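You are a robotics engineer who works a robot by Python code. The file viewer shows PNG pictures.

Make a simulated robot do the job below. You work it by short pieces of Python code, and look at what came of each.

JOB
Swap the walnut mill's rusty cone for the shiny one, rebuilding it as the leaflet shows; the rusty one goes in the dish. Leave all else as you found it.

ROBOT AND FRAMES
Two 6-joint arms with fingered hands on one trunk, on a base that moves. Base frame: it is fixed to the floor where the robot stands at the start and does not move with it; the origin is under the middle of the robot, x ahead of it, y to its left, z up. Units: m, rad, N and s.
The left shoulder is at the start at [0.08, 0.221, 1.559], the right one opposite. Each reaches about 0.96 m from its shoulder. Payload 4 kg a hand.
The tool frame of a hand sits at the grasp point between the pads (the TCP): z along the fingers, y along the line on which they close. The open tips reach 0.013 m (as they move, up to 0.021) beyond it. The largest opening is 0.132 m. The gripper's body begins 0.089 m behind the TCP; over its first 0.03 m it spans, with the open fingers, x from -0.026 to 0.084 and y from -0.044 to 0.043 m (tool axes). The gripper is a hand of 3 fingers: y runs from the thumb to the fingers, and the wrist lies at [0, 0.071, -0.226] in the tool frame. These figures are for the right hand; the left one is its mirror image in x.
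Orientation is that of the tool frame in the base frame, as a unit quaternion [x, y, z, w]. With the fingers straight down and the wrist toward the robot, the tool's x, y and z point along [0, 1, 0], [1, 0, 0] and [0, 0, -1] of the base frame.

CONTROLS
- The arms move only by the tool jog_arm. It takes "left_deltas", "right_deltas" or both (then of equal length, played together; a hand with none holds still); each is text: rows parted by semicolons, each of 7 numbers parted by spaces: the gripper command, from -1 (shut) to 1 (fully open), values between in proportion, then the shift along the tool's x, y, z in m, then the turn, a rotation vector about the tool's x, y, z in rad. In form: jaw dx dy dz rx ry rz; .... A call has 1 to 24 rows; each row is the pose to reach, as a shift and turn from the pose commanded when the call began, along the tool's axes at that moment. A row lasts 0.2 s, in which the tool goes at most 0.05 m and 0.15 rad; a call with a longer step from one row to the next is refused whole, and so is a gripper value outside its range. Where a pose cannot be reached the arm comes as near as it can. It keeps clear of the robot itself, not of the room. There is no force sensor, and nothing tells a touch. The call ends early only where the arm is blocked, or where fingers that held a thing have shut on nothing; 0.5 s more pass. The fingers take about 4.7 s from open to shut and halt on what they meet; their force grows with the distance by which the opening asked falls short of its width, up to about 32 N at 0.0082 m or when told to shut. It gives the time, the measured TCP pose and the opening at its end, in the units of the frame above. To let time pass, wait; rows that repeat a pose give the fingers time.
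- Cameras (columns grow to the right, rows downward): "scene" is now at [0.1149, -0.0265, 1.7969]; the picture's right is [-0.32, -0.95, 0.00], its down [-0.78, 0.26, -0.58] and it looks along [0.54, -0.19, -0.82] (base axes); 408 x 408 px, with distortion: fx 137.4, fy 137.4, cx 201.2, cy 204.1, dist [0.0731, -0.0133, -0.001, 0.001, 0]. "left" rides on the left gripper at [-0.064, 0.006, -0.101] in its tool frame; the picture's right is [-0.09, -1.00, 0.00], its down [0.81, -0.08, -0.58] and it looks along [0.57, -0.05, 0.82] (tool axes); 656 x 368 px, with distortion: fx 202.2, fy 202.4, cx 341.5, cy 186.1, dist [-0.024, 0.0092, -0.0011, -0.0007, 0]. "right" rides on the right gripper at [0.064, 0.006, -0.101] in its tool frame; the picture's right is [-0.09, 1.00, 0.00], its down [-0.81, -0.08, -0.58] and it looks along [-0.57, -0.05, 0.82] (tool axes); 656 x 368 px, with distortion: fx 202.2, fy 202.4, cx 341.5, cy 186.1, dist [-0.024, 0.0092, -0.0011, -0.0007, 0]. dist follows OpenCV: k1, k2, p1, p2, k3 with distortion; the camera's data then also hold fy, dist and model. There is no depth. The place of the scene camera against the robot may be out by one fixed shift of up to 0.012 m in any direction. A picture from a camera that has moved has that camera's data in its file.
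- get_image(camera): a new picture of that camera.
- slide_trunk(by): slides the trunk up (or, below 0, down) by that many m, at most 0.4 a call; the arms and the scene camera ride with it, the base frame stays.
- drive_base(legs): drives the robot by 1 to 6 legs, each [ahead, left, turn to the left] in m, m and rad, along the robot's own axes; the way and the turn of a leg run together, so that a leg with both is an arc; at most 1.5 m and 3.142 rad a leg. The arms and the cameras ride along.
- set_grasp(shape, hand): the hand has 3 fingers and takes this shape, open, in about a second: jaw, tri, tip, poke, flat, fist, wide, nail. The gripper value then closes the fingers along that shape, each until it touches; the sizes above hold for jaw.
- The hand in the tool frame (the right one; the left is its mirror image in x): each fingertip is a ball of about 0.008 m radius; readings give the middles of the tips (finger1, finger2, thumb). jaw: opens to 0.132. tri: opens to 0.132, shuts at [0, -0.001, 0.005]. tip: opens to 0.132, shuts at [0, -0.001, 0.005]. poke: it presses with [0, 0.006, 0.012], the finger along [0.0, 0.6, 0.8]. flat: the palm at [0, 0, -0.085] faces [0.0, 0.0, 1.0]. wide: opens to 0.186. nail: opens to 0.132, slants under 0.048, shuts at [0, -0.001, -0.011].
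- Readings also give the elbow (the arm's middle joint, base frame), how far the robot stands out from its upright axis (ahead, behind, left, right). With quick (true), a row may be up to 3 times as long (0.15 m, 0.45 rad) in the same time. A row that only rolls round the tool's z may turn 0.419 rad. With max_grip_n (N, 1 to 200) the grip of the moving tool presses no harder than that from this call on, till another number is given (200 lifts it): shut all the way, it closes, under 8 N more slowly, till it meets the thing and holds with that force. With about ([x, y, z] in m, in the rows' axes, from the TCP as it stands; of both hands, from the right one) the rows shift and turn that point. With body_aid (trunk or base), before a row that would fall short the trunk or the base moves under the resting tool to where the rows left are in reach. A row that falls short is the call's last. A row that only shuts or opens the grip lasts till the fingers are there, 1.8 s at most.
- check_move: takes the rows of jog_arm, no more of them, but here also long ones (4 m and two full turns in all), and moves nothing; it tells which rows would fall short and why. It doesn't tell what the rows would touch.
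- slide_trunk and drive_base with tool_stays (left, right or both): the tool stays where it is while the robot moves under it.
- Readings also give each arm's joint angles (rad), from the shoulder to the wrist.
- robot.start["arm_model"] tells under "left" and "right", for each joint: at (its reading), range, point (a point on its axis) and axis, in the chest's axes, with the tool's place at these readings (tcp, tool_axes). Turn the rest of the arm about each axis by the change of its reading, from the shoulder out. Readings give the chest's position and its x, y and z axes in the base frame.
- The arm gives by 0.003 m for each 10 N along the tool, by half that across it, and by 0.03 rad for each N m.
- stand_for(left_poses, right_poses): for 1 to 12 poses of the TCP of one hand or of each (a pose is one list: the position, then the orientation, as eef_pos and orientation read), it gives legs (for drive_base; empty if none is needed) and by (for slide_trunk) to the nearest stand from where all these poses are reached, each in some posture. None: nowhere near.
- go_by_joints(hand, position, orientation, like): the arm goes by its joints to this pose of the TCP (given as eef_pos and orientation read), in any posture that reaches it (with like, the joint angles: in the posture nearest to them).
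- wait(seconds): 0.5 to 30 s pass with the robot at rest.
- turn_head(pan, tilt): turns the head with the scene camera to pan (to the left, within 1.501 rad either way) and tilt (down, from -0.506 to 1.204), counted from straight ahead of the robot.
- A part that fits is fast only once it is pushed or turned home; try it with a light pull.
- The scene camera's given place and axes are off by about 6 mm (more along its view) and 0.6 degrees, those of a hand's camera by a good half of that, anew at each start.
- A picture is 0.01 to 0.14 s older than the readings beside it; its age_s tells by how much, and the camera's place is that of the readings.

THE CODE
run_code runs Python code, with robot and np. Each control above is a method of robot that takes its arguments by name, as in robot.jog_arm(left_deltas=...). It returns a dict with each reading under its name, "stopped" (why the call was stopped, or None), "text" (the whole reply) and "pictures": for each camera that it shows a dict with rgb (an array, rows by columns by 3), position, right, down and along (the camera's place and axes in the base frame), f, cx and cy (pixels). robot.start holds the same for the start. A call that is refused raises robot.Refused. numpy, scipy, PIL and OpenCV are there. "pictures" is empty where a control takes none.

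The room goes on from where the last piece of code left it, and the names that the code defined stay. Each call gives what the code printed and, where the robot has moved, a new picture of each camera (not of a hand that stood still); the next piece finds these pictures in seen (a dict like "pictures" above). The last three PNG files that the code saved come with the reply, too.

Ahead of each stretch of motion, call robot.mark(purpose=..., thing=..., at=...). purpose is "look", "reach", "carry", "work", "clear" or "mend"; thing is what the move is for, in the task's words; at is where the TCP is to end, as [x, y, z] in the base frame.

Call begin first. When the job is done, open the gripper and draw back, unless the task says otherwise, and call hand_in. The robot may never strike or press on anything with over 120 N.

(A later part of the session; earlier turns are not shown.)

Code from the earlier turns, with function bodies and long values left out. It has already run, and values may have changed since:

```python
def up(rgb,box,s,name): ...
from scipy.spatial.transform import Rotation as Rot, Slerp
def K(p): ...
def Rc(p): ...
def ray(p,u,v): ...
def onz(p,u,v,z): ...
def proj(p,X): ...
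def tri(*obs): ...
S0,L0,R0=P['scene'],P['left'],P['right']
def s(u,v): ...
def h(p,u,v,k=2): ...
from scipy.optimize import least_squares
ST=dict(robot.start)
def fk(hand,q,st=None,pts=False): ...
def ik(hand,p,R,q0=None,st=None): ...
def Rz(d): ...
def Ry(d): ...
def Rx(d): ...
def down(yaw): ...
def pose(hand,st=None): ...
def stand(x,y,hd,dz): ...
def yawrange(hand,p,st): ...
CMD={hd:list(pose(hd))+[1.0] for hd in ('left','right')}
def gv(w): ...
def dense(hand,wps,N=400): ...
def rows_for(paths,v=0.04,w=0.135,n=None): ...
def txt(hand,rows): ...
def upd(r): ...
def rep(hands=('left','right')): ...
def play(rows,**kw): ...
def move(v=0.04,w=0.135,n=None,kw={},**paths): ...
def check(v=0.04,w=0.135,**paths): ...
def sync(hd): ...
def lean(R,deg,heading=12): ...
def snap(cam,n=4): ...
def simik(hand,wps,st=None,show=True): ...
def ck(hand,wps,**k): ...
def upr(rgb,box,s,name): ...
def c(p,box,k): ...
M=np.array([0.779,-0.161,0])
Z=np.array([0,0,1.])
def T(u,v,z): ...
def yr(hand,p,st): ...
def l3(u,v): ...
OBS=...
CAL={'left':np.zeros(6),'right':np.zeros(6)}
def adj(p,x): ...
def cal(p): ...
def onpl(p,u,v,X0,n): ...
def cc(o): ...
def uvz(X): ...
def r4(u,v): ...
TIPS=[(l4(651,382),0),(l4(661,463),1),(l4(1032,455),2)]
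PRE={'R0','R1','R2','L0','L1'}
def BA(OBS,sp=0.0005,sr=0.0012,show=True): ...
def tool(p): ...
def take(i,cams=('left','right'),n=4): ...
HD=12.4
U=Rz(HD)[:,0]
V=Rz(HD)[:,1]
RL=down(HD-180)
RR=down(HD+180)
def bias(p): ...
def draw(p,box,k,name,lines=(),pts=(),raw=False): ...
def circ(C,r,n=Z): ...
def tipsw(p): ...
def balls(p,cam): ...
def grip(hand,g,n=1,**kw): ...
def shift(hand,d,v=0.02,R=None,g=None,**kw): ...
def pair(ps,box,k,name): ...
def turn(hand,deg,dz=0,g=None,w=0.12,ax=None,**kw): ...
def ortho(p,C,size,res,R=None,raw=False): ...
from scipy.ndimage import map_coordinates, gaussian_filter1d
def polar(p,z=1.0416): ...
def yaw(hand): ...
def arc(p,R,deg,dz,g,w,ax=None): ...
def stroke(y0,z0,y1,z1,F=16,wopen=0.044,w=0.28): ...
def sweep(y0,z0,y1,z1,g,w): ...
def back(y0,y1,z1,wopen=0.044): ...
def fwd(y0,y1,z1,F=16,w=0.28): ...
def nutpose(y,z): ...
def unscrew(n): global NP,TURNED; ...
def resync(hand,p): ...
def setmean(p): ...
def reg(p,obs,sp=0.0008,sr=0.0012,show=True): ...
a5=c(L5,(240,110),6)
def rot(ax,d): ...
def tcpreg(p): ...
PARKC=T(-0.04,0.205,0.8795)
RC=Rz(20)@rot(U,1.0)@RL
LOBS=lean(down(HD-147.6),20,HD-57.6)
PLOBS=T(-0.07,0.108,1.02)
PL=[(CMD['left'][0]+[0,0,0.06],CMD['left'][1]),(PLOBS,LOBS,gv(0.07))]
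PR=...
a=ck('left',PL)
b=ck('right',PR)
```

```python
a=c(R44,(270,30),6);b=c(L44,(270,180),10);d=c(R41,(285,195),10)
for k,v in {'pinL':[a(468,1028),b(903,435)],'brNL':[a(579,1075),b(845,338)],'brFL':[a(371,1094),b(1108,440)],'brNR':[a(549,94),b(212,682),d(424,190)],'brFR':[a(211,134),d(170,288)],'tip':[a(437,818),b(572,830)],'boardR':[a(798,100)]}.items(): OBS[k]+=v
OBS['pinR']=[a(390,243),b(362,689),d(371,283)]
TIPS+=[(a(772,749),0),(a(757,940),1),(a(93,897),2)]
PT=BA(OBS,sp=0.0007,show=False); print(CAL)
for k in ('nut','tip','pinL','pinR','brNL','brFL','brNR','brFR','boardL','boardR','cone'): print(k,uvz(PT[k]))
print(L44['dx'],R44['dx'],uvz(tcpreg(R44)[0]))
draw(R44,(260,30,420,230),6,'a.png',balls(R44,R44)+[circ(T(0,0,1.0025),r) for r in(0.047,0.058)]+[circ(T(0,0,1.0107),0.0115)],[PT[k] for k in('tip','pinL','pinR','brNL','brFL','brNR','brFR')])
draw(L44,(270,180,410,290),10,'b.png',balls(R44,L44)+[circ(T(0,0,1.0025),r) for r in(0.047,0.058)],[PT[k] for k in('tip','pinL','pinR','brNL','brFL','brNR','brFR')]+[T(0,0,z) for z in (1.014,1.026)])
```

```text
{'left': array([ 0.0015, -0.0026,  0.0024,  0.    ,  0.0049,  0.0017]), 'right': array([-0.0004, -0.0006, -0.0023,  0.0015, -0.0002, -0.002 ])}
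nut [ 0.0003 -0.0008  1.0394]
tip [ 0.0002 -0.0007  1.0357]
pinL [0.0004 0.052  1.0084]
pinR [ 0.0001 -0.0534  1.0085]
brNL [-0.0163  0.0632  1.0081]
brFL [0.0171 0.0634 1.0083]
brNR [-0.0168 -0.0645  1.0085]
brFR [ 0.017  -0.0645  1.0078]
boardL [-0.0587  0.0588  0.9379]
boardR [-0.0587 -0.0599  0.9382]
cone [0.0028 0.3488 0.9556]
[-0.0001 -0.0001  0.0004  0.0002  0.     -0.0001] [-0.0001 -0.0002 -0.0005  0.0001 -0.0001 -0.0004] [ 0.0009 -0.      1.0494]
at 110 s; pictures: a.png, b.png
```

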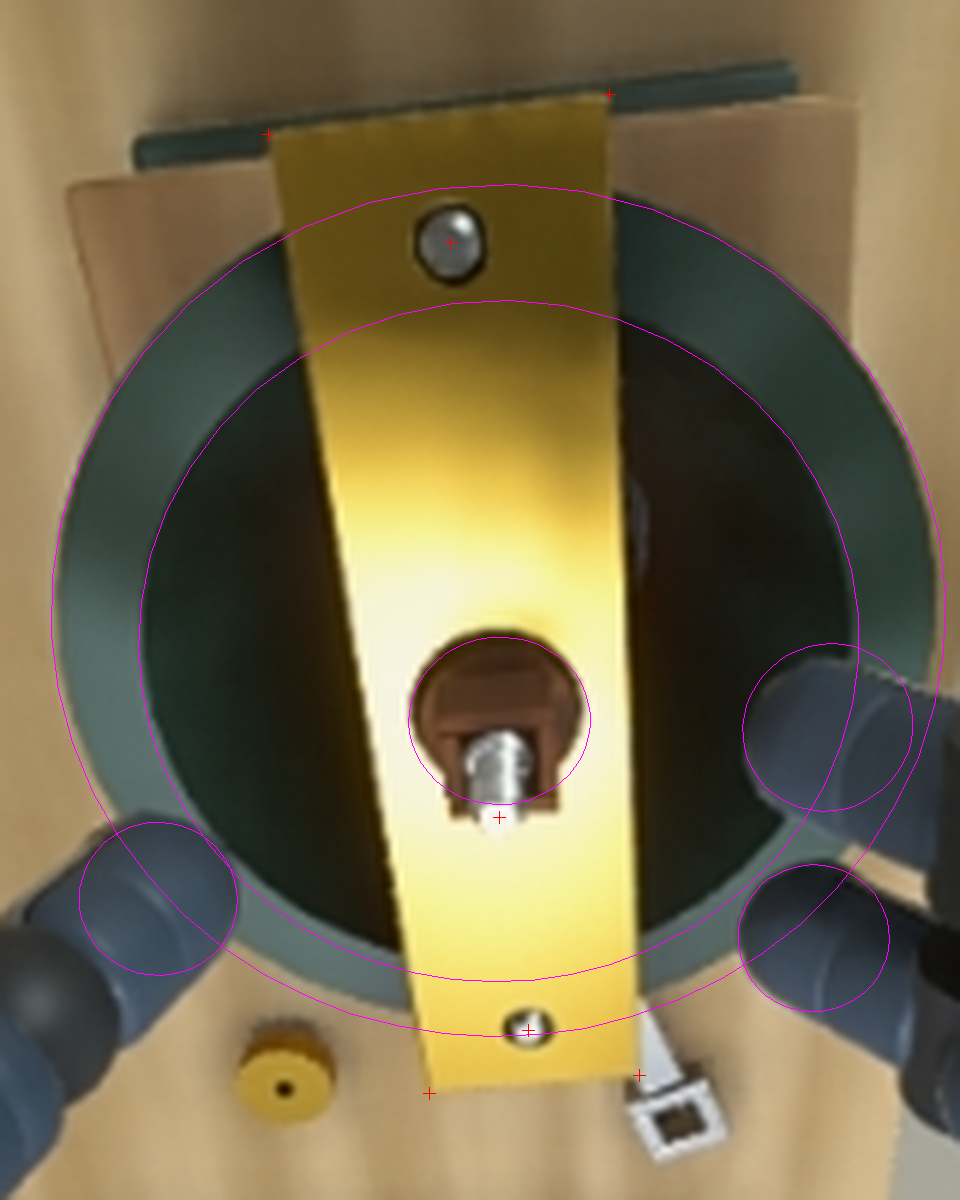

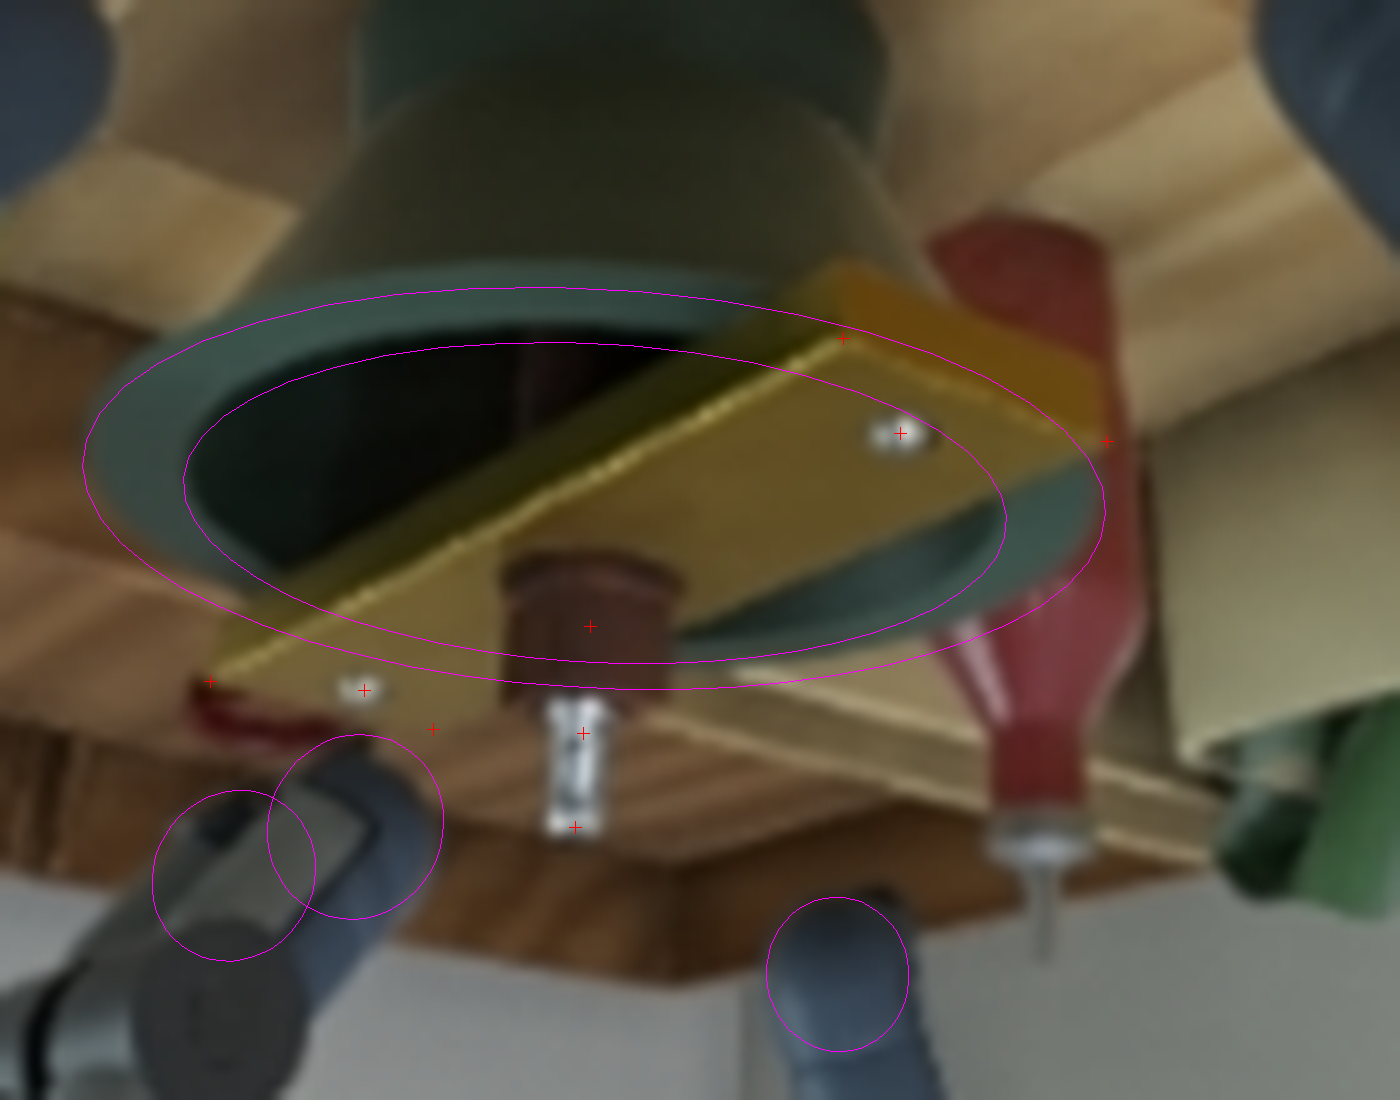

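```python
b5=c(R5,(280,200),8)
TIPS2=[(o,o[0],j) for o,j in TIPS]+[(b5(402,541),L5,2),(b5(755,412),L5,1),(b(845,975),R44,2),(b(355,838),R44,1),(a5(252,265),L5,0),(a5(273,464),L5,1),(a5(921,427),L5,2)]
def BA(OBS,sp=0.0007,sr=0.001,show=True):
    names=list(OBS); pics={o[0]['name']:o[0] for v in OBS.values() for o in v}
    for o,own,j in TIPS2: pics[o[0]['name']]=o[0]; pics[own['name']]=own
    pn=list(pics)
    x0=np.r_[CAL['left'],CAL['right'],np.zeros(6+6*len(pn)),np.concatenate([tri(*OBS[n])[0] for n in names])]
    def f(x,det=False):
        C={'left':x[:6],'right':x[6:12]}; G=x[12:18]; D=x[18:18+6*len(pn)].reshape(-1,6); X=x[18+6*len(pn):].reshape(-1,3)
        Q={n:adj(pics[n],C[pics[n]['cam']]+D[i]) for i,n in enumerate(pn)}
        XG=(X-M)@Rot.from_rotvec(G[3:]).as_matrix().T+M+G[:3]
        rs={n:np.concatenate([proj(Q[p['name']],(XG if p['name'] in PRE else X)[i])[0]-(u,v) for p,u,v in OBS[n]]) for i,n in enumerate(names)}
        tp=[]
        for (p,u,v),own,j in TIPS2:
            t,R=tool(adj(own,D[pn.index(own['name'])])); tip=own['tips'][j].copy(); tip[0]=[-.012,.012,0][j]*(1 if own['cam']=='left' else -1); tip[2]=[.005,.005,.0041][j]
            tp.append(proj(Q[p['name']],t+R@tip)[0]-(u,v))
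        tp=np.concatenate(tp)
        if det: return C,G,D,X,rs,tp
        return np.r_[np.concatenate(list(rs.values()))/0.35,tp/0.6,x[:12]/np.tile([.002]*3+[.004]*3,2),G/[.004,.004,.001,.0003,.0003,.004],(D/([sp]*3+[sr]*3)).ravel()]
    r=least_squares(f,x0,loss='soft_l1',x_scale=0.001,max_nfev=25); C,G,D,X,rs,tp=f(r.x,True)
    CAL.update(C)
    for i,n in enumerate(pn): pics[n]['dx']=D[i]
    print({k:(v*1000).round(1) for k,v in C.items()},'G',(G*1000).round(1),'tips',tp.round(1))
    return dict(zip(names,X))
OBS['nut']+=[b5(595,524)]
PT=BA(OBS)
for k in ('nut','tip','pinL','pinR','brNL','brFL','brNR','brFR','boardL','boardR','footR','cone'): print(k,uvz(PT[k]))
print(uvz(tcpreg(R44)[0]))
M[:2]=((PT['pinL']+PT['pinR'])/2+PT['tip']+PT['nut'])[:2]/3
ZB=np.mean([PT[k][2] for k in('pinL','pinR','brNL','brFL','brNR','brFR')]);print(M,ZB)
CMD['right'][0],CMD['right'][1]=tcpreg(R44)
RB=rot(V,2.0)@RR; GB=T(0,0,ZB-0.004+0.0042)
move(right=[(GB,RB,gv(0.048))],v=0.016); take(45)
draw(R45,(255,30,425,260),5,'a.png',balls(R45,R45),[PT[k] for k in('tip','pinL','pinR','brNL','brFL','brNR','brFR')])
draw(L45,(270,180,410,290),10,'b.png',balls(R45,L45),[PT[k] for k in('tip','pinL','pinR','brNL','brFL','brNR','brFR')])
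print([uvz(x) for x in tipsw(R45)])
```

```text
{'left': array([ 1.9, -2. ,  1.2,  0.4,  2.7,  1.8]), 'right': array([-0.4, -0.9, -2.4,  0.2,  0.6, -1.5])} G [-0.6 -1.1 -0.9  0.  -0.   1.4] tips [-0.4 -1.1 -0.9  1.3  1.   0.5 -1.2 -2.4 -0.8 -0.6  0.9  0.  -0.  -0.1
 -0.3  0.8 -0.6 -0.3 -0.1 -0.3 -0.1 -0.6 -0.1  0.8  0.5 -0.1]
nut [ 0.0001 -0.001   1.0399]
tip [ 0.0001 -0.0009  1.0362]
pinL [0.0002 0.0519 1.0089]
pinR [-0.0001 -0.0535  1.009 ]
brNL [-0.0165  0.0631  1.0087]
brFL [0.017  0.0634 1.0088]
brNR [-0.017  -0.0647  1.0089]
brFR [ 0.0168 -0.0647  1.0084]
boardL [-0.0589  0.0588  0.9386]
boardR [-0.0589 -0.0599  0.9389]
footR [-0.0583 -0.0582  0.875 ]
cone [0.0024 0.3482 0.957 ]
[ 0.0008 -0.0001  1.05  ]
[ 0.7766 -0.1619  0.    ] 1.0087820842479969
right pos [ 0.7777 -0.1619  1.0105] err mm [1.1 0.  1.5] rot err deg [-0.1  -0.06  0.1 ] w 0.0478 q [-0.487, 0.131, 0.0, 1.688, -0.318, -1.234, -2.63]
t 110.9 chest [0.2658, -0.2596, 1.5594]
L45 tcp [ 0.687  -0.0689  1.0226] uvz [-0.0675  0.1101  1.0226] vs cmd mm [2.3 1.8 2.6] deg [-0.1   0.02 -0.24]
R45 tcp [ 0.7774 -0.1628  1.01  ] uvz [ 0.0007 -0.001   1.01  ] vs cmd mm [ 0.9 -0.8  1. ] deg [-0.06 -0.03  0.07]
[array([-0.0315, -0.0131,  1.006 ]), array([-0.0314,  0.0111,  1.0063]), array([ 0.0335, -0.0008,  1.0052])]
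at 111 s; pictures: scene, right, a.png, b.png
```

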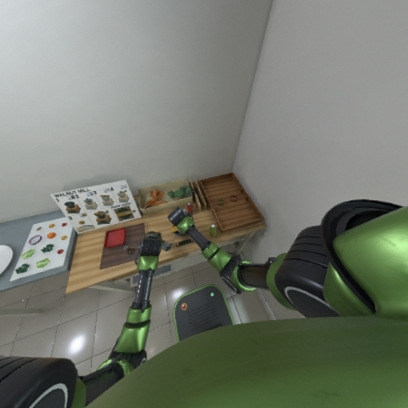

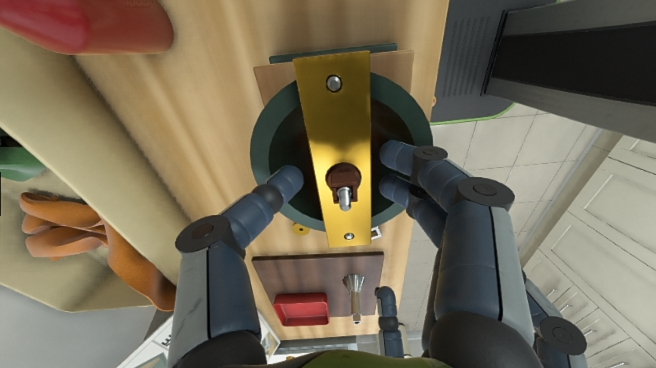

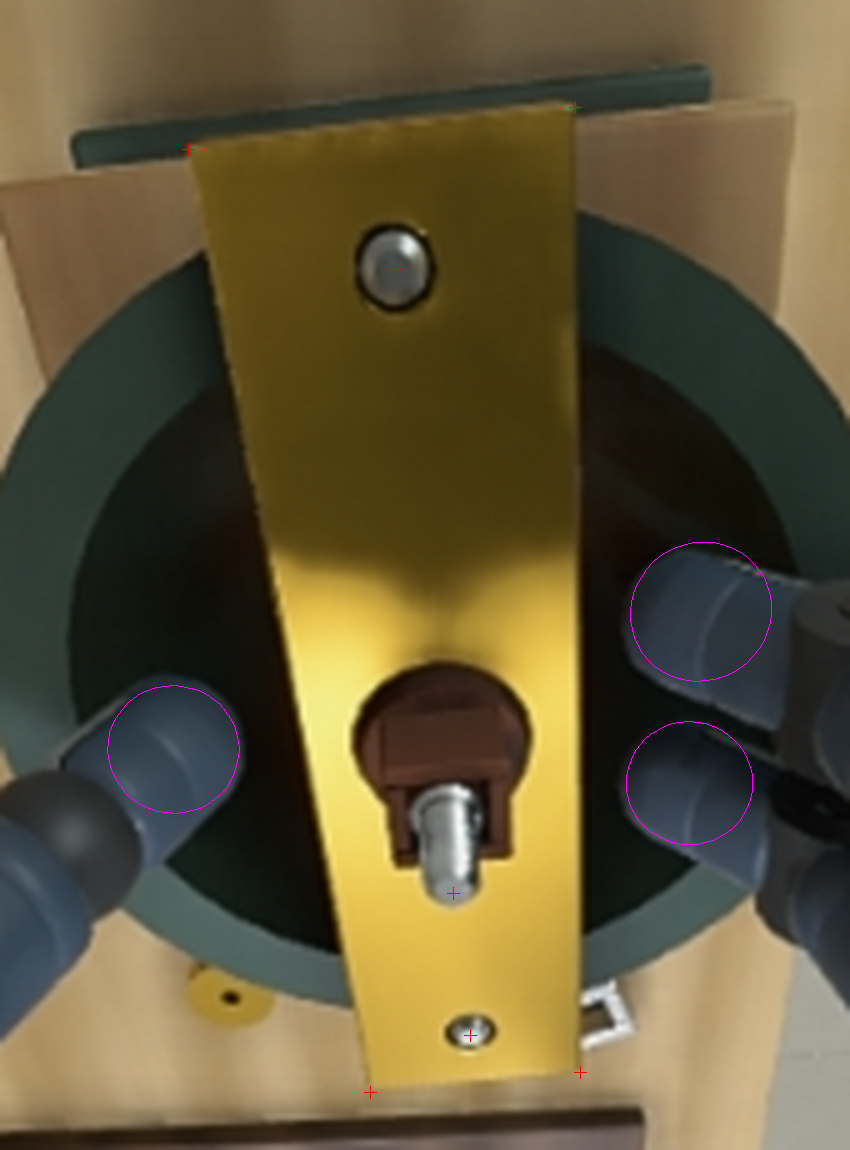

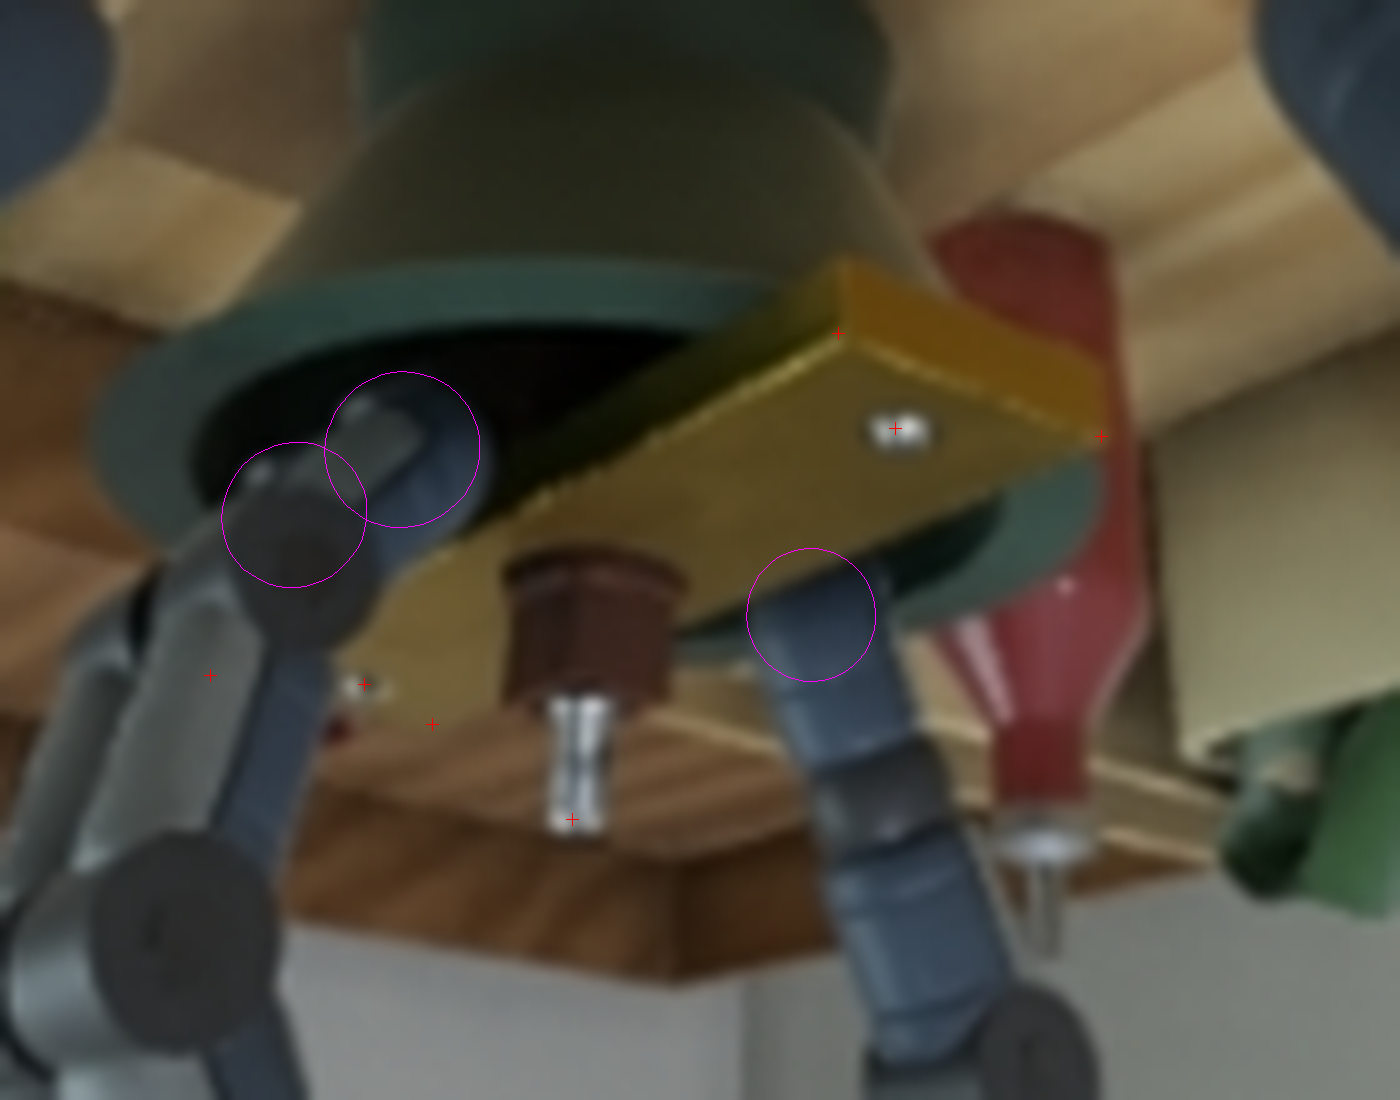

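```python
shift('right',-0.0008*U+0.0005*V-0.0023*Z,g=gv(0.043))
robot.mark(purpose='work',thing='brass bridge of the walnut mill',at=T(0,0,1.055).tolist())
grip('right',-1,max_grip_n=22); take(46); BR_SEAT=list(CMD['right'])
shift('right',0.012*Z,v=0.003); print(ST['right_fingertips']); take(47)
pair([R46,R47],(270,35,420,260),5,'a.png');pair([L46,L47],(270,190,400,280),6,'b.png')
```

```text
right pos [ 0.7762 -0.162   1.0075] err mm [ 0.5 -0.4  0.8] rot err deg [-0.1  -0.06  0.1 ] w 0.0395 q [-0.489, 0.129, 0.0, 1.682, -0.319, -1.227, -2.625]
t 111.7 chest [0.2658, -0.2595, 1.5594]
right pos [ 0.7761 -0.1621  1.0071] err mm [ 0.4 -0.5  0.4] rot err deg [-0.12  0.11  0.03] w 0.0297 q [-0.489, 0.129, 0.0, 1.682, -0.319, -1.227, -2.625]
t 113.6 chest [0.2659, -0.2595, 1.5594]
tips [[0.0122, 0.0231, 0.0051], [-0.0122, 0.0235, 0.005], [-0.0005, -0.0223, 0.003]]
L46 tcp [ 0.687  -0.0688  1.0225] uvz [-0.0675  0.1102  1.0225] vs cmd mm [2.2 1.9 2.5] deg [-0.11  0.03 -0.24]
R46 tcp [ 0.7766 -0.1613  1.0064] uvz [0.0002 0.0007 1.0064] vs cmd mm [ 0.9  0.4 -0.3] deg [-0.04 -0.08  0.14]
right pos [ 0.7762 -0.1609  1.0205] err mm [0.5 0.7 1.8] rot err deg [-0.1  -0.06  0.1 ] w 0.0297 q [-0.49, 0.133, 0.0, 1.714, -0.316, -1.26, -2.635]
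t 114.9 chest [0.266, -0.2595, 1.5594]
[[0.0122, 0.0231, 0.0051], [-0.0122, 0.0235, 0.005], [-0.0005, -0.0223, 0.003]]
L47 tcp [ 0.687  -0.0689  1.0225] uvz [-0.0675  0.1101  1.0225] vs cmd mm [2.2 1.8 2.5] deg [-0.11  0.03 -0.24]
R47 tcp [ 0.7755 -0.1626  1.0186] uvz [-0.0012 -0.0005  1.0186] vs cmd mm [-0.2 -1.  -0.1] deg [-0.14 -0.1   0.18]
at 115 s; pictures: scene, right, a.png, b.png
```

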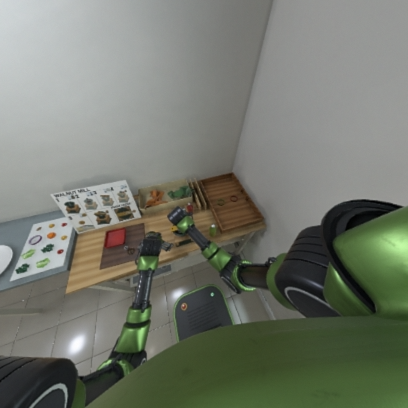

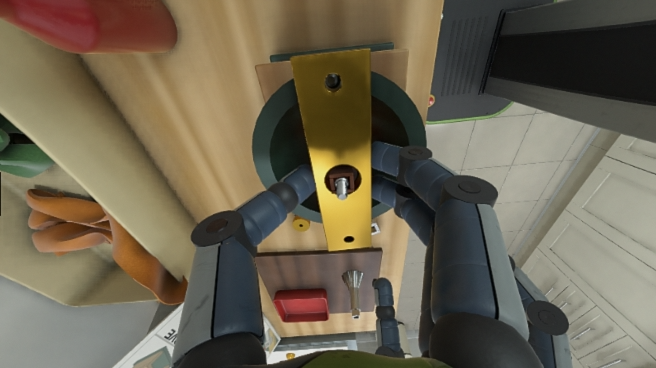

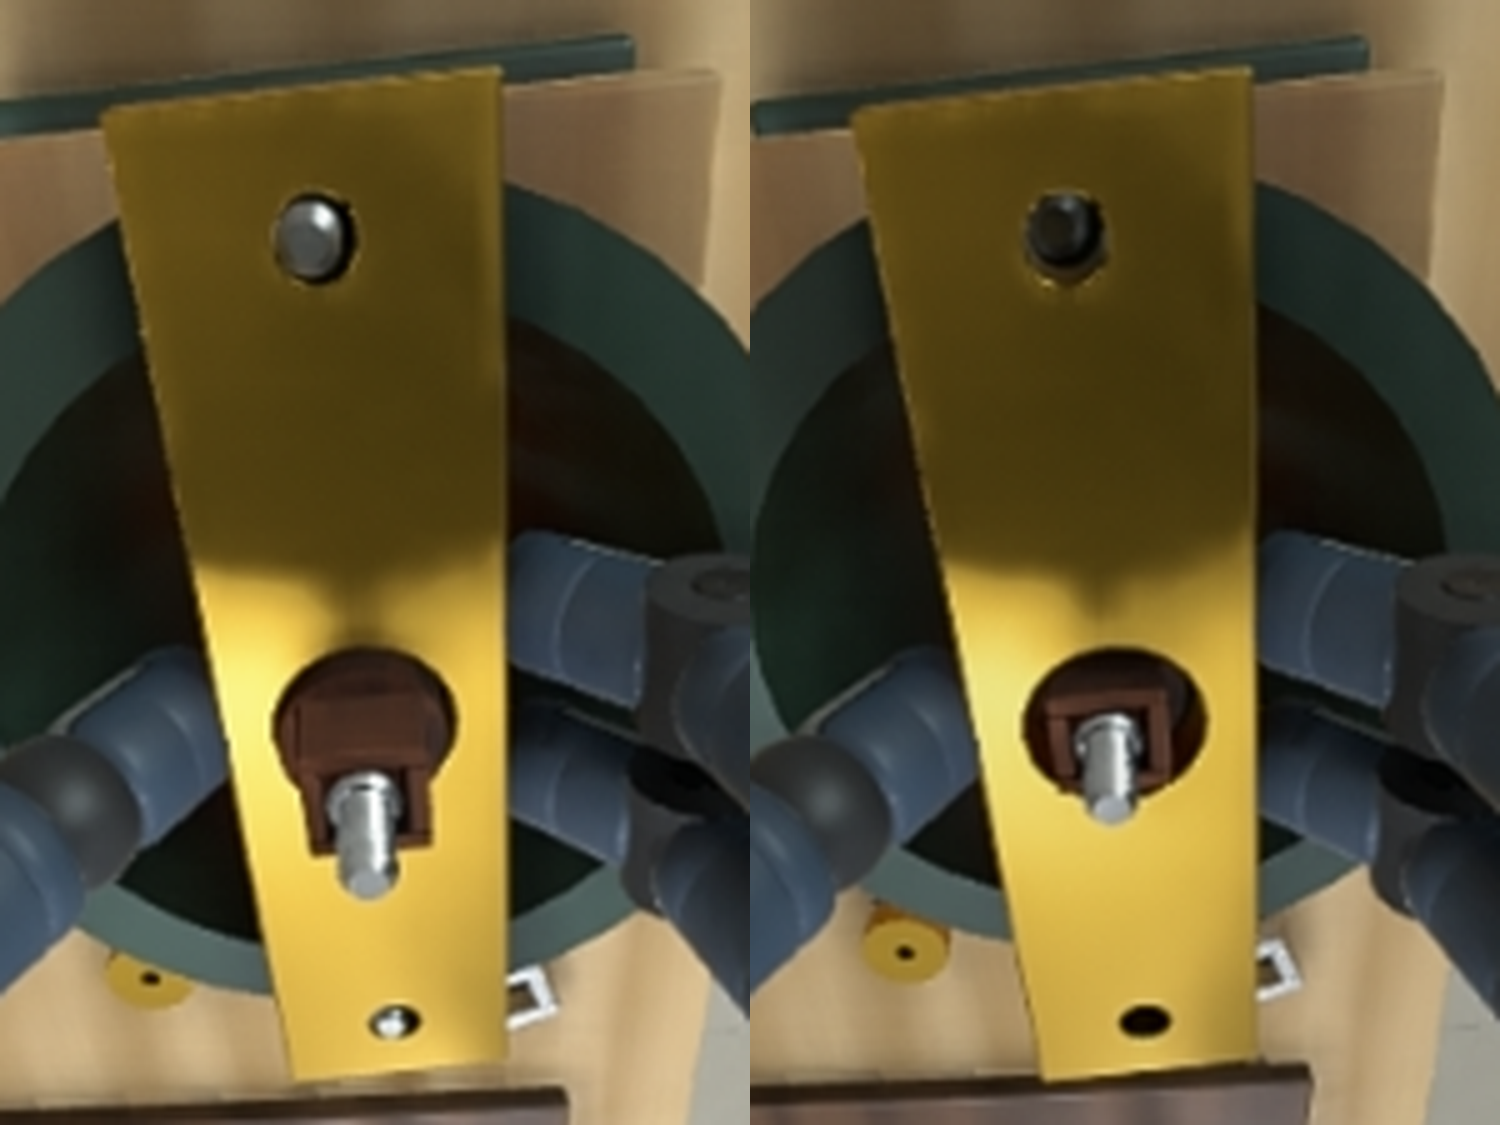

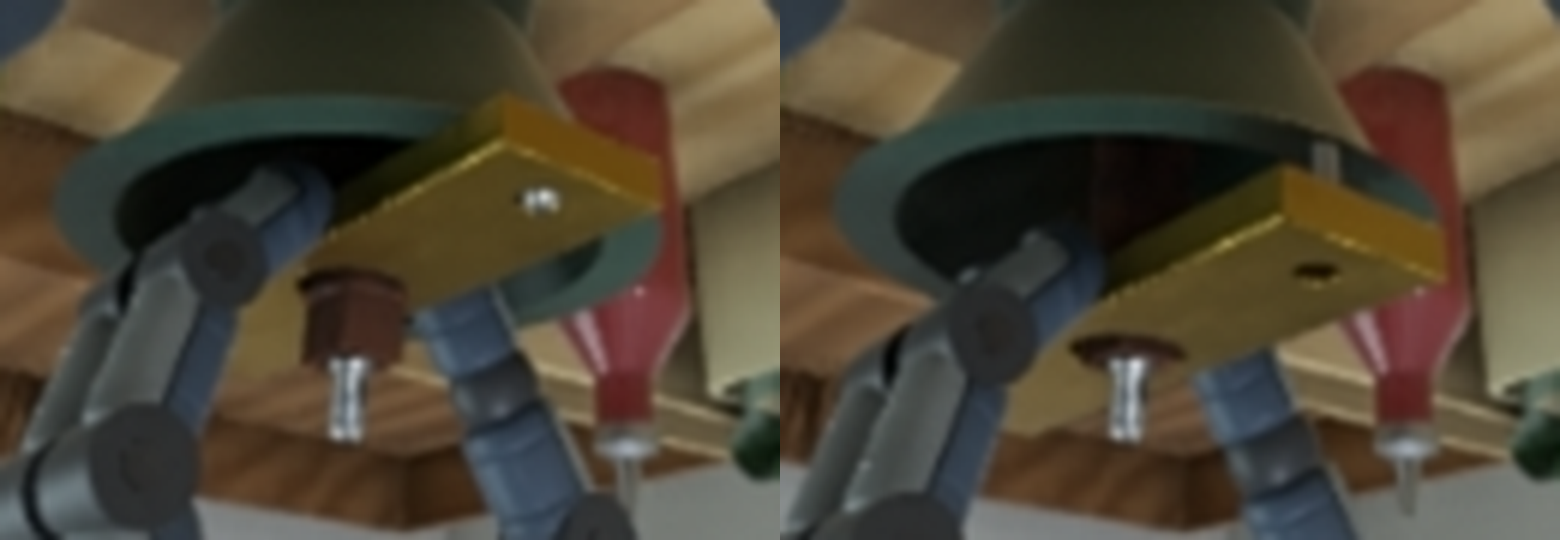

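```python
sq=[onz(*cc(h(L0,u,v)),0.957) for u,v in((92,137),(172,134),(226,214),(155,217))]
print([ (round(np.linalg.norm(sq[i]-sq[i-1]),4),round(np.degrees(np.arctan2(*(sq[i]-sq[i-1])[1::-1]))%90,1)) for i in range(4)],np.mean(sq,0))
ROBS=lean(down(HD+135),17,HD+45); POBS=T(-0.105,-0.105,0.997)
p=CMD['right'][0]
rowsR=[(p+0.012*Z,RB,-1),(p+0.026*Z,RB,-1),(p+0.04*Z,RB,-1)]
robot.mark(purpose='carry',thing='brass bridge of the walnut mill',at=POBS.tolist())
sv=list(CMD['right']); CMD['right']=list(rowsR[-1])
PR=[(T(-0.04,-0.04,1.068),lean(down(HD+168),4,HD+45)),(T(-0.095,-0.095,1.045),lean(down(HD+143),14,HD+45)),(POBS,ROBS)]
rowsR+=rows_for({'right':PR},v=0.03,w=0.11)['right']; CMD['right']=sv
t=robot.check_move(right_deltas=txt('right',rowsR))['text'];print(t)
if 'every row' in t:
    play({'right':rowsR}); take(48)
    RK=down(-135)
    PL=[(T(-0.055,0.085,1.06),lean(RK,14,HD-57.6),gv(0.06)),(T(-0.012,0.02,1.07),lean(RK,3,HD-57.6),gv(0.05)),(T(0,0,1.05)-0.002*RK[:,1],RK,gv(0.042))]
    a=ck('left',PL);print(a)
    robot.mark(purpose='reach',thing='rusty cone',at=T(0,0,1.0055).tolist())
    if 'every' in a[1]:
        CMD['left'][0],CMD['left'][1]=tcpreg(L44)
        move(left=PL,v=0.03); take(49)
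        pair([R47,R49],(270,35,420,345),4,'a.png');pair([L48],(270,180,400,280),10,'b.png')
        draw(L49,(250,40,430,230),6,'c.png',balls(L49,L49)+[circ(T(0,0,1.0008),r) for r in(0.0465,0.0575)],[PT[k] for k in('tip','pinL','pinR')])
```

```text
[(np.float64(0.0135), np.float64(5.9)), (np.float64(0.0141), np.float64(8.8)), (np.float64(0.0136), np.float64(7.0)), (np.float64(0.0143), np.float64(8.2))] [0.7012 0.1781 0.957 ]
every row is in reach
right fingertips at the last pose, as now bent (base frame): [[0.672, -0.284, 0.989], [0.685, -0.264, 0.996], [0.716, -0.299, 0.995]]
right pos [ 0.6977 -0.2876  0.9974] err mm [ 1.1 -0.6  0.4] rot err deg [-0.14 -0.28  0.25] w 0.0297 q [-0.398, -0.332, 0.0, 2.075, -0.576, -1.25, -1.796]
t 117.7 chest [0.2648, -0.2597, 1.5591]
L48 tcp [ 0.687  -0.0718  1.023 ] uvz [-0.0681  0.1073  1.023 ] vs cmd mm [ 2.3 -1.1  3. ] deg [-0.06 -0.05 -0.27]
R48 tcp [ 0.6967 -0.2878  0.9952] uvz [-0.1051 -0.1058  0.9952] vs cmd mm [ 0.1 -0.8 -1.8] deg [-0.1  -0.21  0.21]
(5, 'every row is in reach')
left pos [ 0.7753 -0.1626  1.05  ] err mm [-2.7 -2.1  0. ] rot err deg [ 0.11 -0.04  0.08] w 0.041 q [-0.637, 0.262, 0.0, 1.627, -0.648, -1.581, -2.056]
t 119.6 chest [0.2643, -0.2603, 1.5597]
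L49 tcp [ 0.7752 -0.1623  1.0509] uvz [-0.0014 -0.0001  1.0509] vs cmd mm [-2.7 -1.8  0.9] deg [ 0.15 -0.14  0.12]
R49 tcp [ 0.6959 -0.2881  0.995 ] uvz [-0.1059 -0.1059  0.995 ] vs cmd mm [-0.7 -1.1 -2. ] deg [-0.26 -0.25  0.25]
at 120 s; pictures: scene, right, left, a.png, b.png, c.png
```

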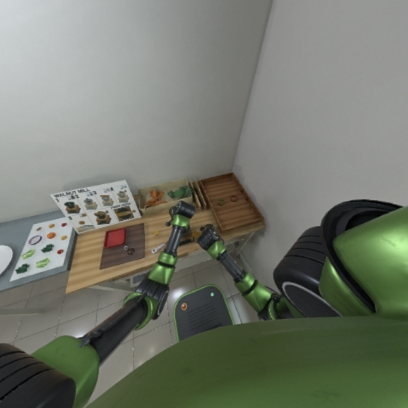

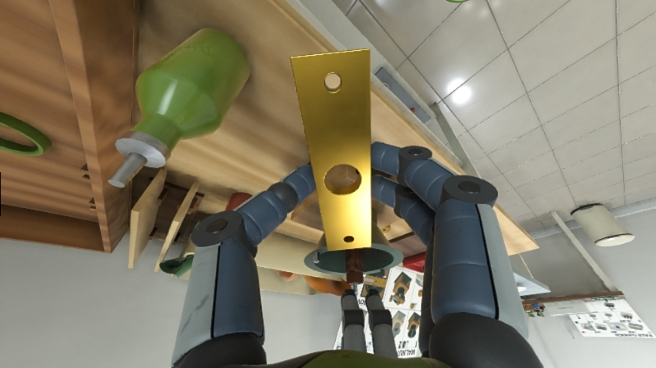

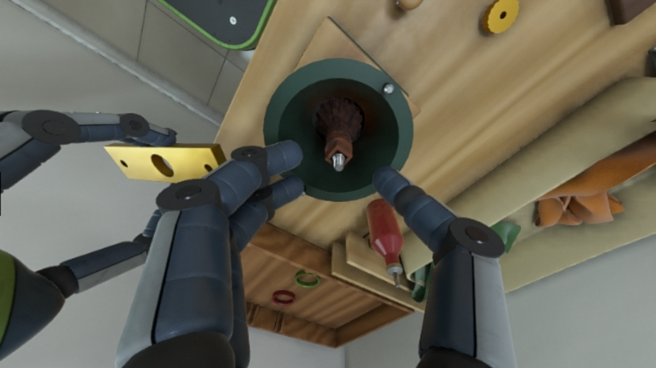

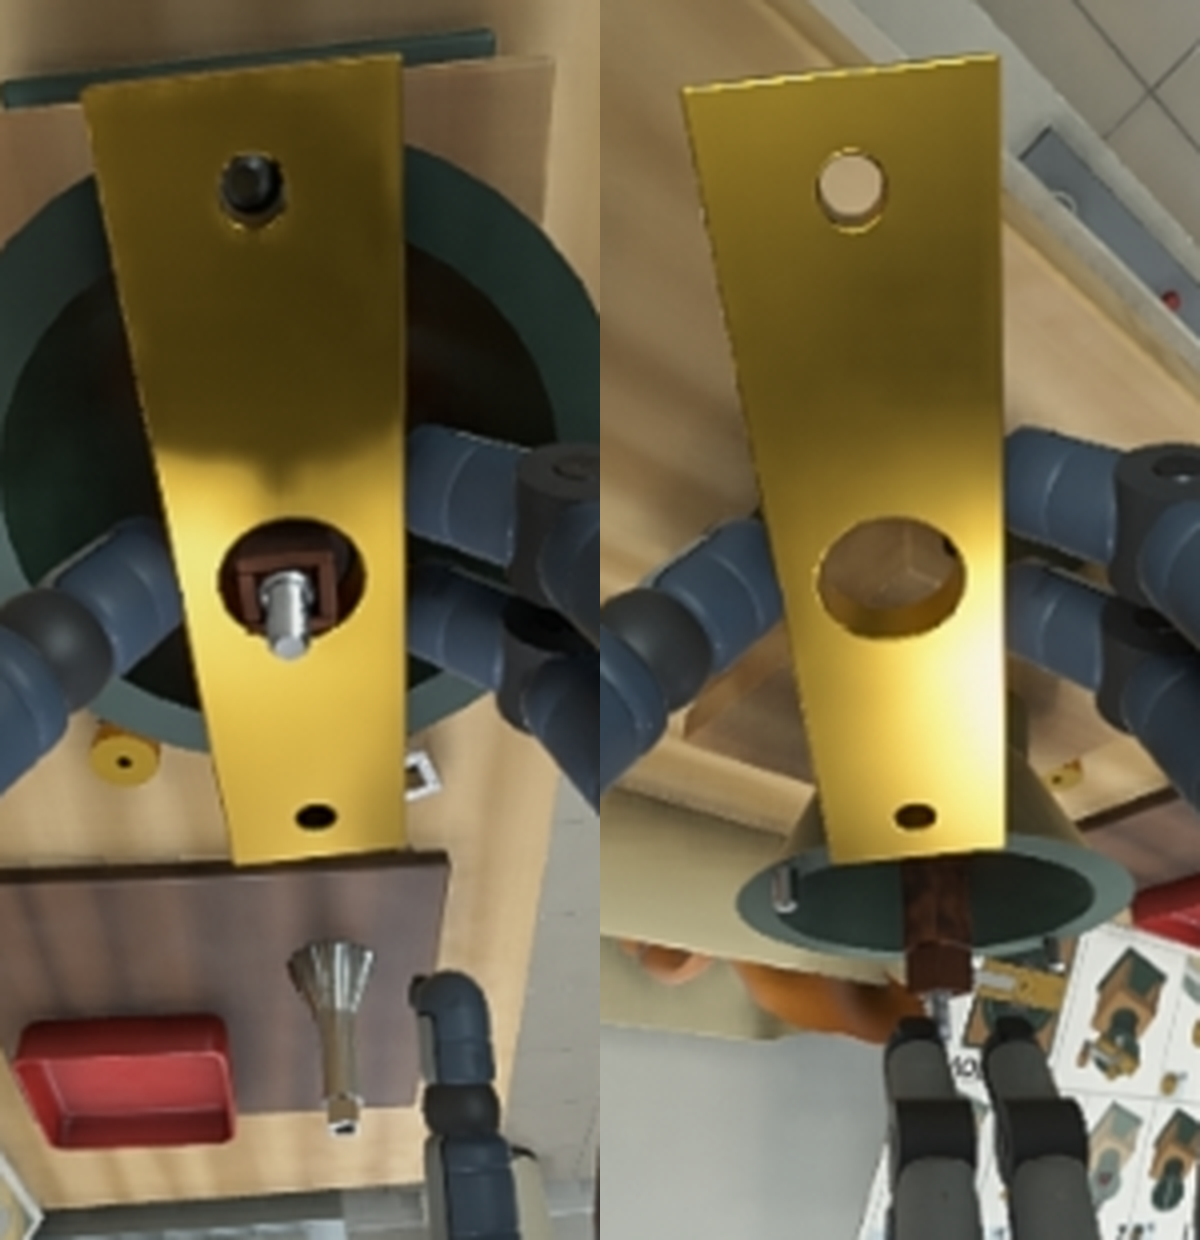

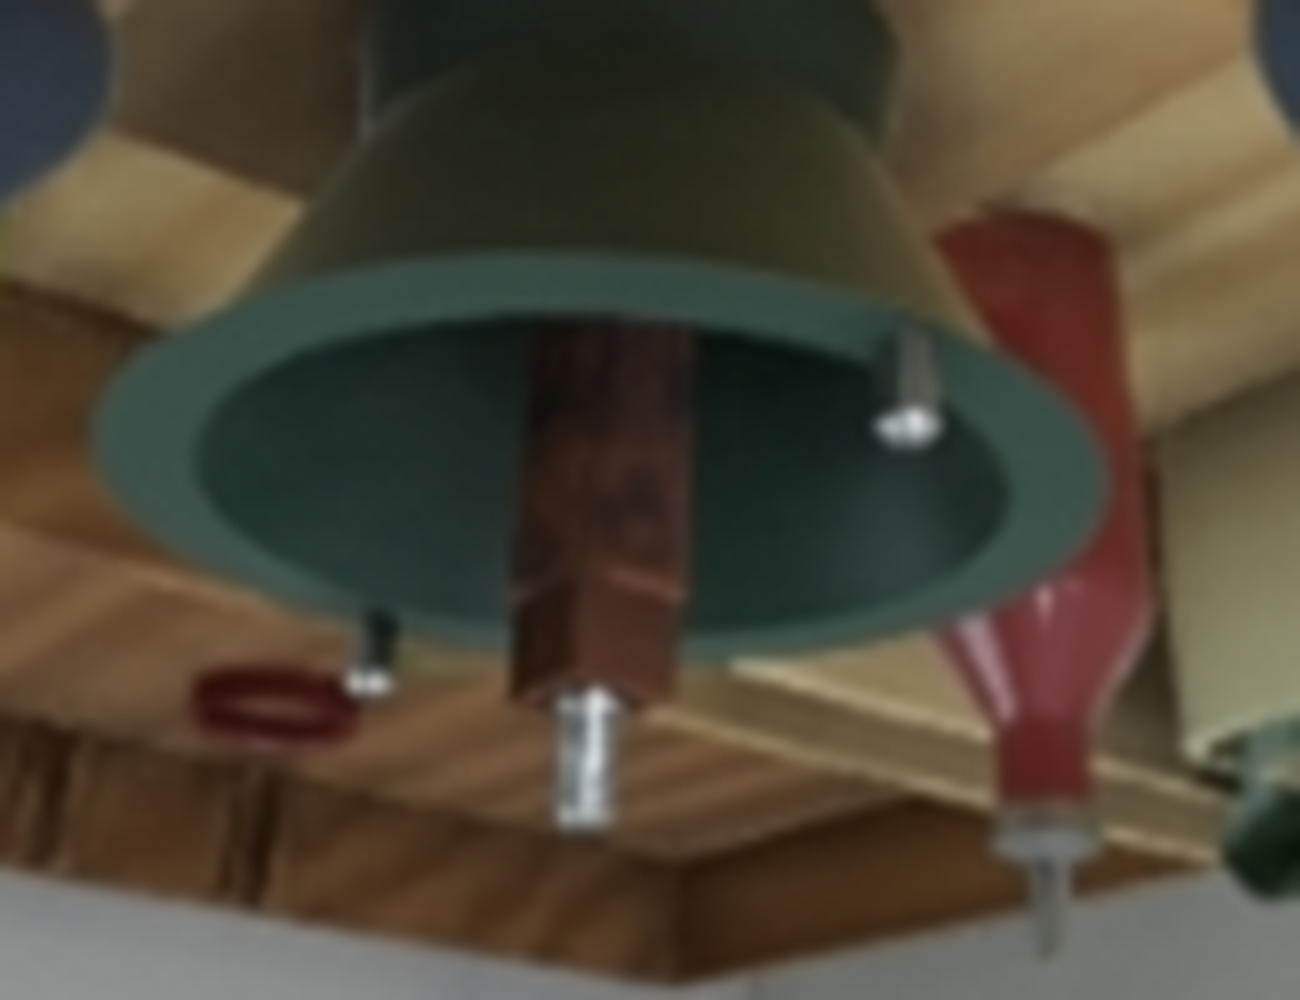

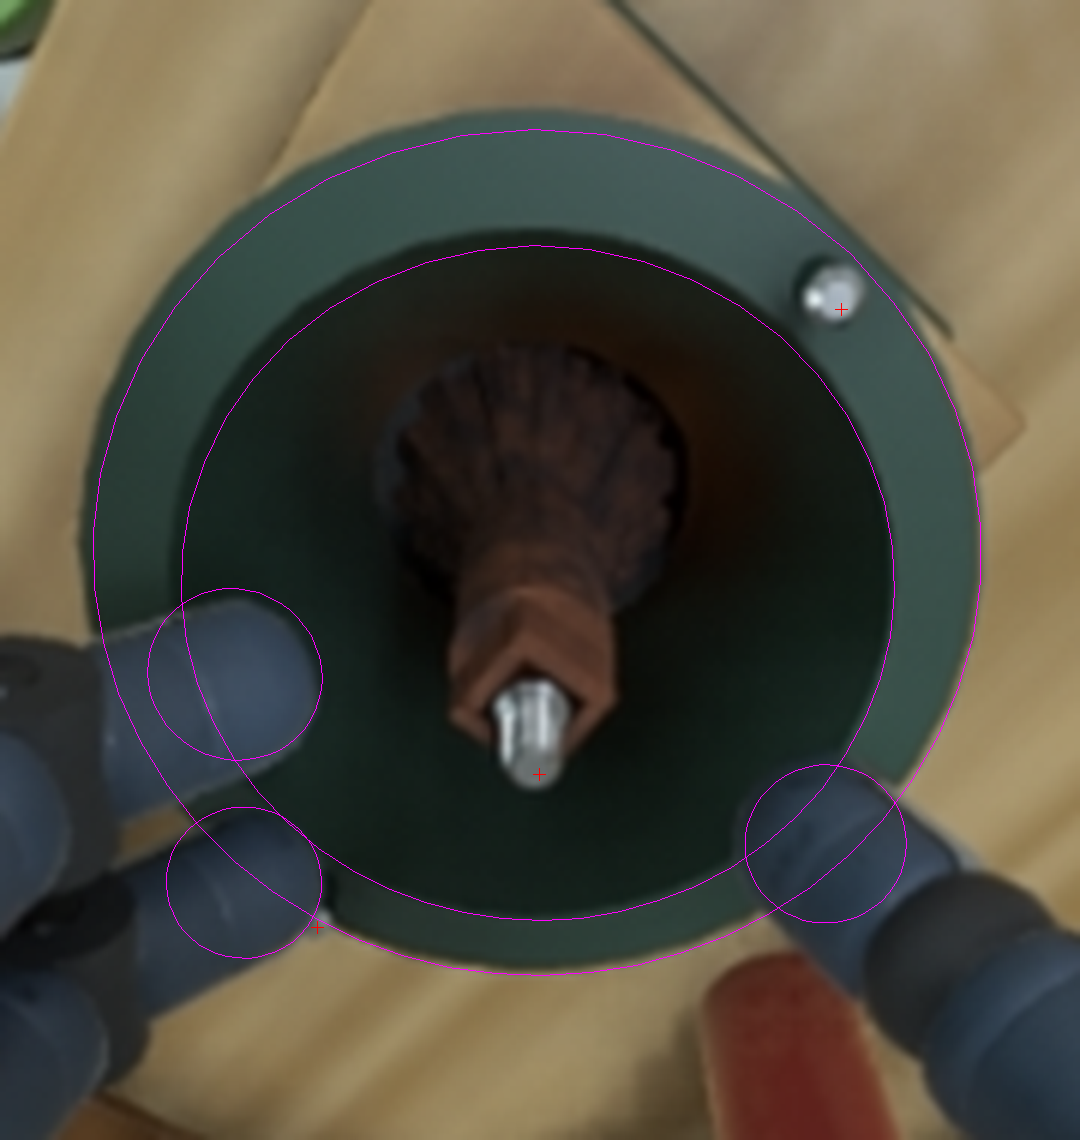

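```python
ZR=ZB-0.008; RIM=[0.047,0.058]
def edges(p,q,X,Tn,rng=3.0,minc=6):
    uv=proj(q,X); t=proj(q,X+Tn*1e-4)-uv; t/=np.linalg.norm(t,axis=1)[:,None]; n=np.c_[t[:,1],-t[:,0]]
    ss=np.arange(-rng-1,rng+1.01,0.125); S=uv[:,None,:]+ss[None,:,None]*n[:,None,:]
    I=np.dstack([map_coordinates(p['rgb'][...,k].astype(float),[S[...,1],S[...,0]],order=3,mode='nearest') for k in range(3)])
    G=np.linalg.norm(gaussian_filter1d(I,4,axis=1,order=1),axis=2)*8; G[:,:8]=0;G[:,-8:]=0
    j=G.argmax(1); ok=(G.max(1)>minc)&(j>8)&(j<len(ss)-9); i=np.arange(len(j))
    return uv+ss[j][:,None]*n,n,ok,I[i,np.clip(j-12,0,None)],I[i,np.clip(j+12,None,len(ss)-1)]
def green(c): return (c[:,1]>c[:,0]+6)&(c[:,1]>=c[:,2]-3)
def regrim(p,obs=(),sp=0.0012,sr=0.0012,fitr=False):
    th=np.linspace(0,2*np.pi,120,endpoint=False); E=np.c_[np.cos(th),np.sin(th),0*th]; Tn=np.c_[-np.sin(th),np.cos(th),0*th]
    x=np.r_[p.get('dx',np.zeros(6)),0,0]
    for rng in (4,2,1.5):
        q=adj(p,CAL[p['cam']]+x[:6]); ed=[]
        for i in (0,1):
            e,n,ok,c0,c1=edges(p,q,T(0,0,ZR)+(RIM[i]+x[6+i])*E,Tn,rng); ok&=green(c0)|green(c1); ed.append((e[ok],n[ok],E[ok]))
        def f(x):
            q=adj(p,CAL[p['cam']]+x[:6])
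            r=[((proj(q,T(0,0,ZR)+(RIM[i]+x[6+i])*E_)-e)*n).sum(1)/0.6 for i,(e,n,E_) in enumerate(ed)]+[(proj(q,X)[0]-o[1:])/0.3 for X,o in obs]
            r=np.concatenate(r); r=np.sign(r)*np.sqrt(np.log1p(r*r))
            return np.r_[r,x[:6]/([sp]*3+[sr]*3),x[6:]/(0.002 if fitr else 1e-5)]
        r=least_squares(f,x,x_scale=0.001); x=r.x
    p['dx']=x[:6]; t,R=tcpreg(p)
    print(p['name'],'n',[len(e[0]) for e in ed],'rms',(np.sqrt(np.mean(r.fun[:-8]**2))*.6).round(2),'dx',(x*1000).round(1),'tcp uvz',uvz(t),'vs cmd uvz mm',((t-p['cmd'][0])@Rz(HD)*1000).round(1))
    return x
a=c(L49,(250,40),6);b=c(L48,(270,180),10)
TIP=T(0,0,PT['tip'][2]);PINL=T(0,0.0527,ZB);PINR=T(0,-0.0527,ZB)
regrim(L49,[(TIP,a(533,768)),(PINL,a(835,295))],fitr=True)
regrim(L48,[(TIP,b(583,826)),(PINL,b(908,427)),(PINR,b(368,684))],fitr=True)
for p in (L36,R44,L5,R41): 
    d=p['dx'].copy(); print(d*1000); regrim(p,[(PT[k],o) for k in OBS for o in OBS[k] if o[0] is p],fitr=True); p['dx']=d
ca=cal(L48); nrm=ca['position']-M; nrm[2]=0; nrm/=np.linalg.norm(nrm)
print('shaft',[uvz(onpl(*cc(b(u,v)),M,nrm)) for u,v in((517,480),(693,490),(512,592),(686,602),(510,697),(675,706))])
```

```text
L49 n [100, 91] rms 0.2 dx [ 0.8  1.   0.9 -0.6  0.5  0.  -0.1 -0. ] tcp uvz [ 0.0001 -0.0007  1.0508] vs cmd uvz mm [-1.5 -1.8  0.8]
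L48 n [106, 99] rms 0.22 dx [ 1.  -0.2  0.7 -0.3  0.3 -0.1 -0.4  0.2] tcp uvz [-0.067   0.1075  1.0224] vs cmd uvz mm [ 3.1 -1.4  2.4]
[-0.1639 -0.3359  1.5102  0.1398  0.0026 -0.1263]
L36 n [78, 70] rms 0.24 dx [-0.1  0.2  0.6 -0.6 -0.1  0.1  0.1  0.2] tcp uvz [0.0026 0.0011 1.0601] vs cmd uvz mm [2.6 0.3 0.1]
[-0.0884  0.0855 -1.0565  0.0587 -0.1077 -0.165 ]
R44 n [79, 68] rms 0.2 dx [-0.   0.4 -1.4 -0.1 -0.1 -0.4 -0.2 -0.2] tcp uvz [0.0007 0.0009 1.0505] vs cmd uvz mm [ 0.8 -0.   0.5]
[-0.0422 -0.4866  1.1543  0.1461  0.0503  0.0007]
L5 n [64, 62] rms 0.17 dx [-0.  -0.2  2.3 -0.3  0.2  0.3 -0.5 -0.5] tcp uvz [0.0011 0.0002 1.0392] vs cmd uvz mm [ 0.5 -3.1  0.3]
[ 0.4749  0.8844 -0.0868 -0.2167  0.1263 -0.03  ]
R41 n [73, 79] rms 0.21 dx [ 0.5  1.4 -0.4 -0.2 -0.2 -0.  -0.1  0.2] tcp uvz [-0.0691 -0.1105  1.0213] vs cmd uvz mm [-0.3 -1.1  1.3]
shaft [array([-0.0085, -0.0056,  0.9987]), array([0.0087, 0.0057, 0.9987]), array([-0.008 , -0.0052,  1.0121]), array([0.0084, 0.0055, 1.0122]), array([-0.0074, -0.0048,  1.024 ]), array([0.0078, 0.0051, 1.0241])]
at 120 s; pictures: none, as the robot has not moved
```

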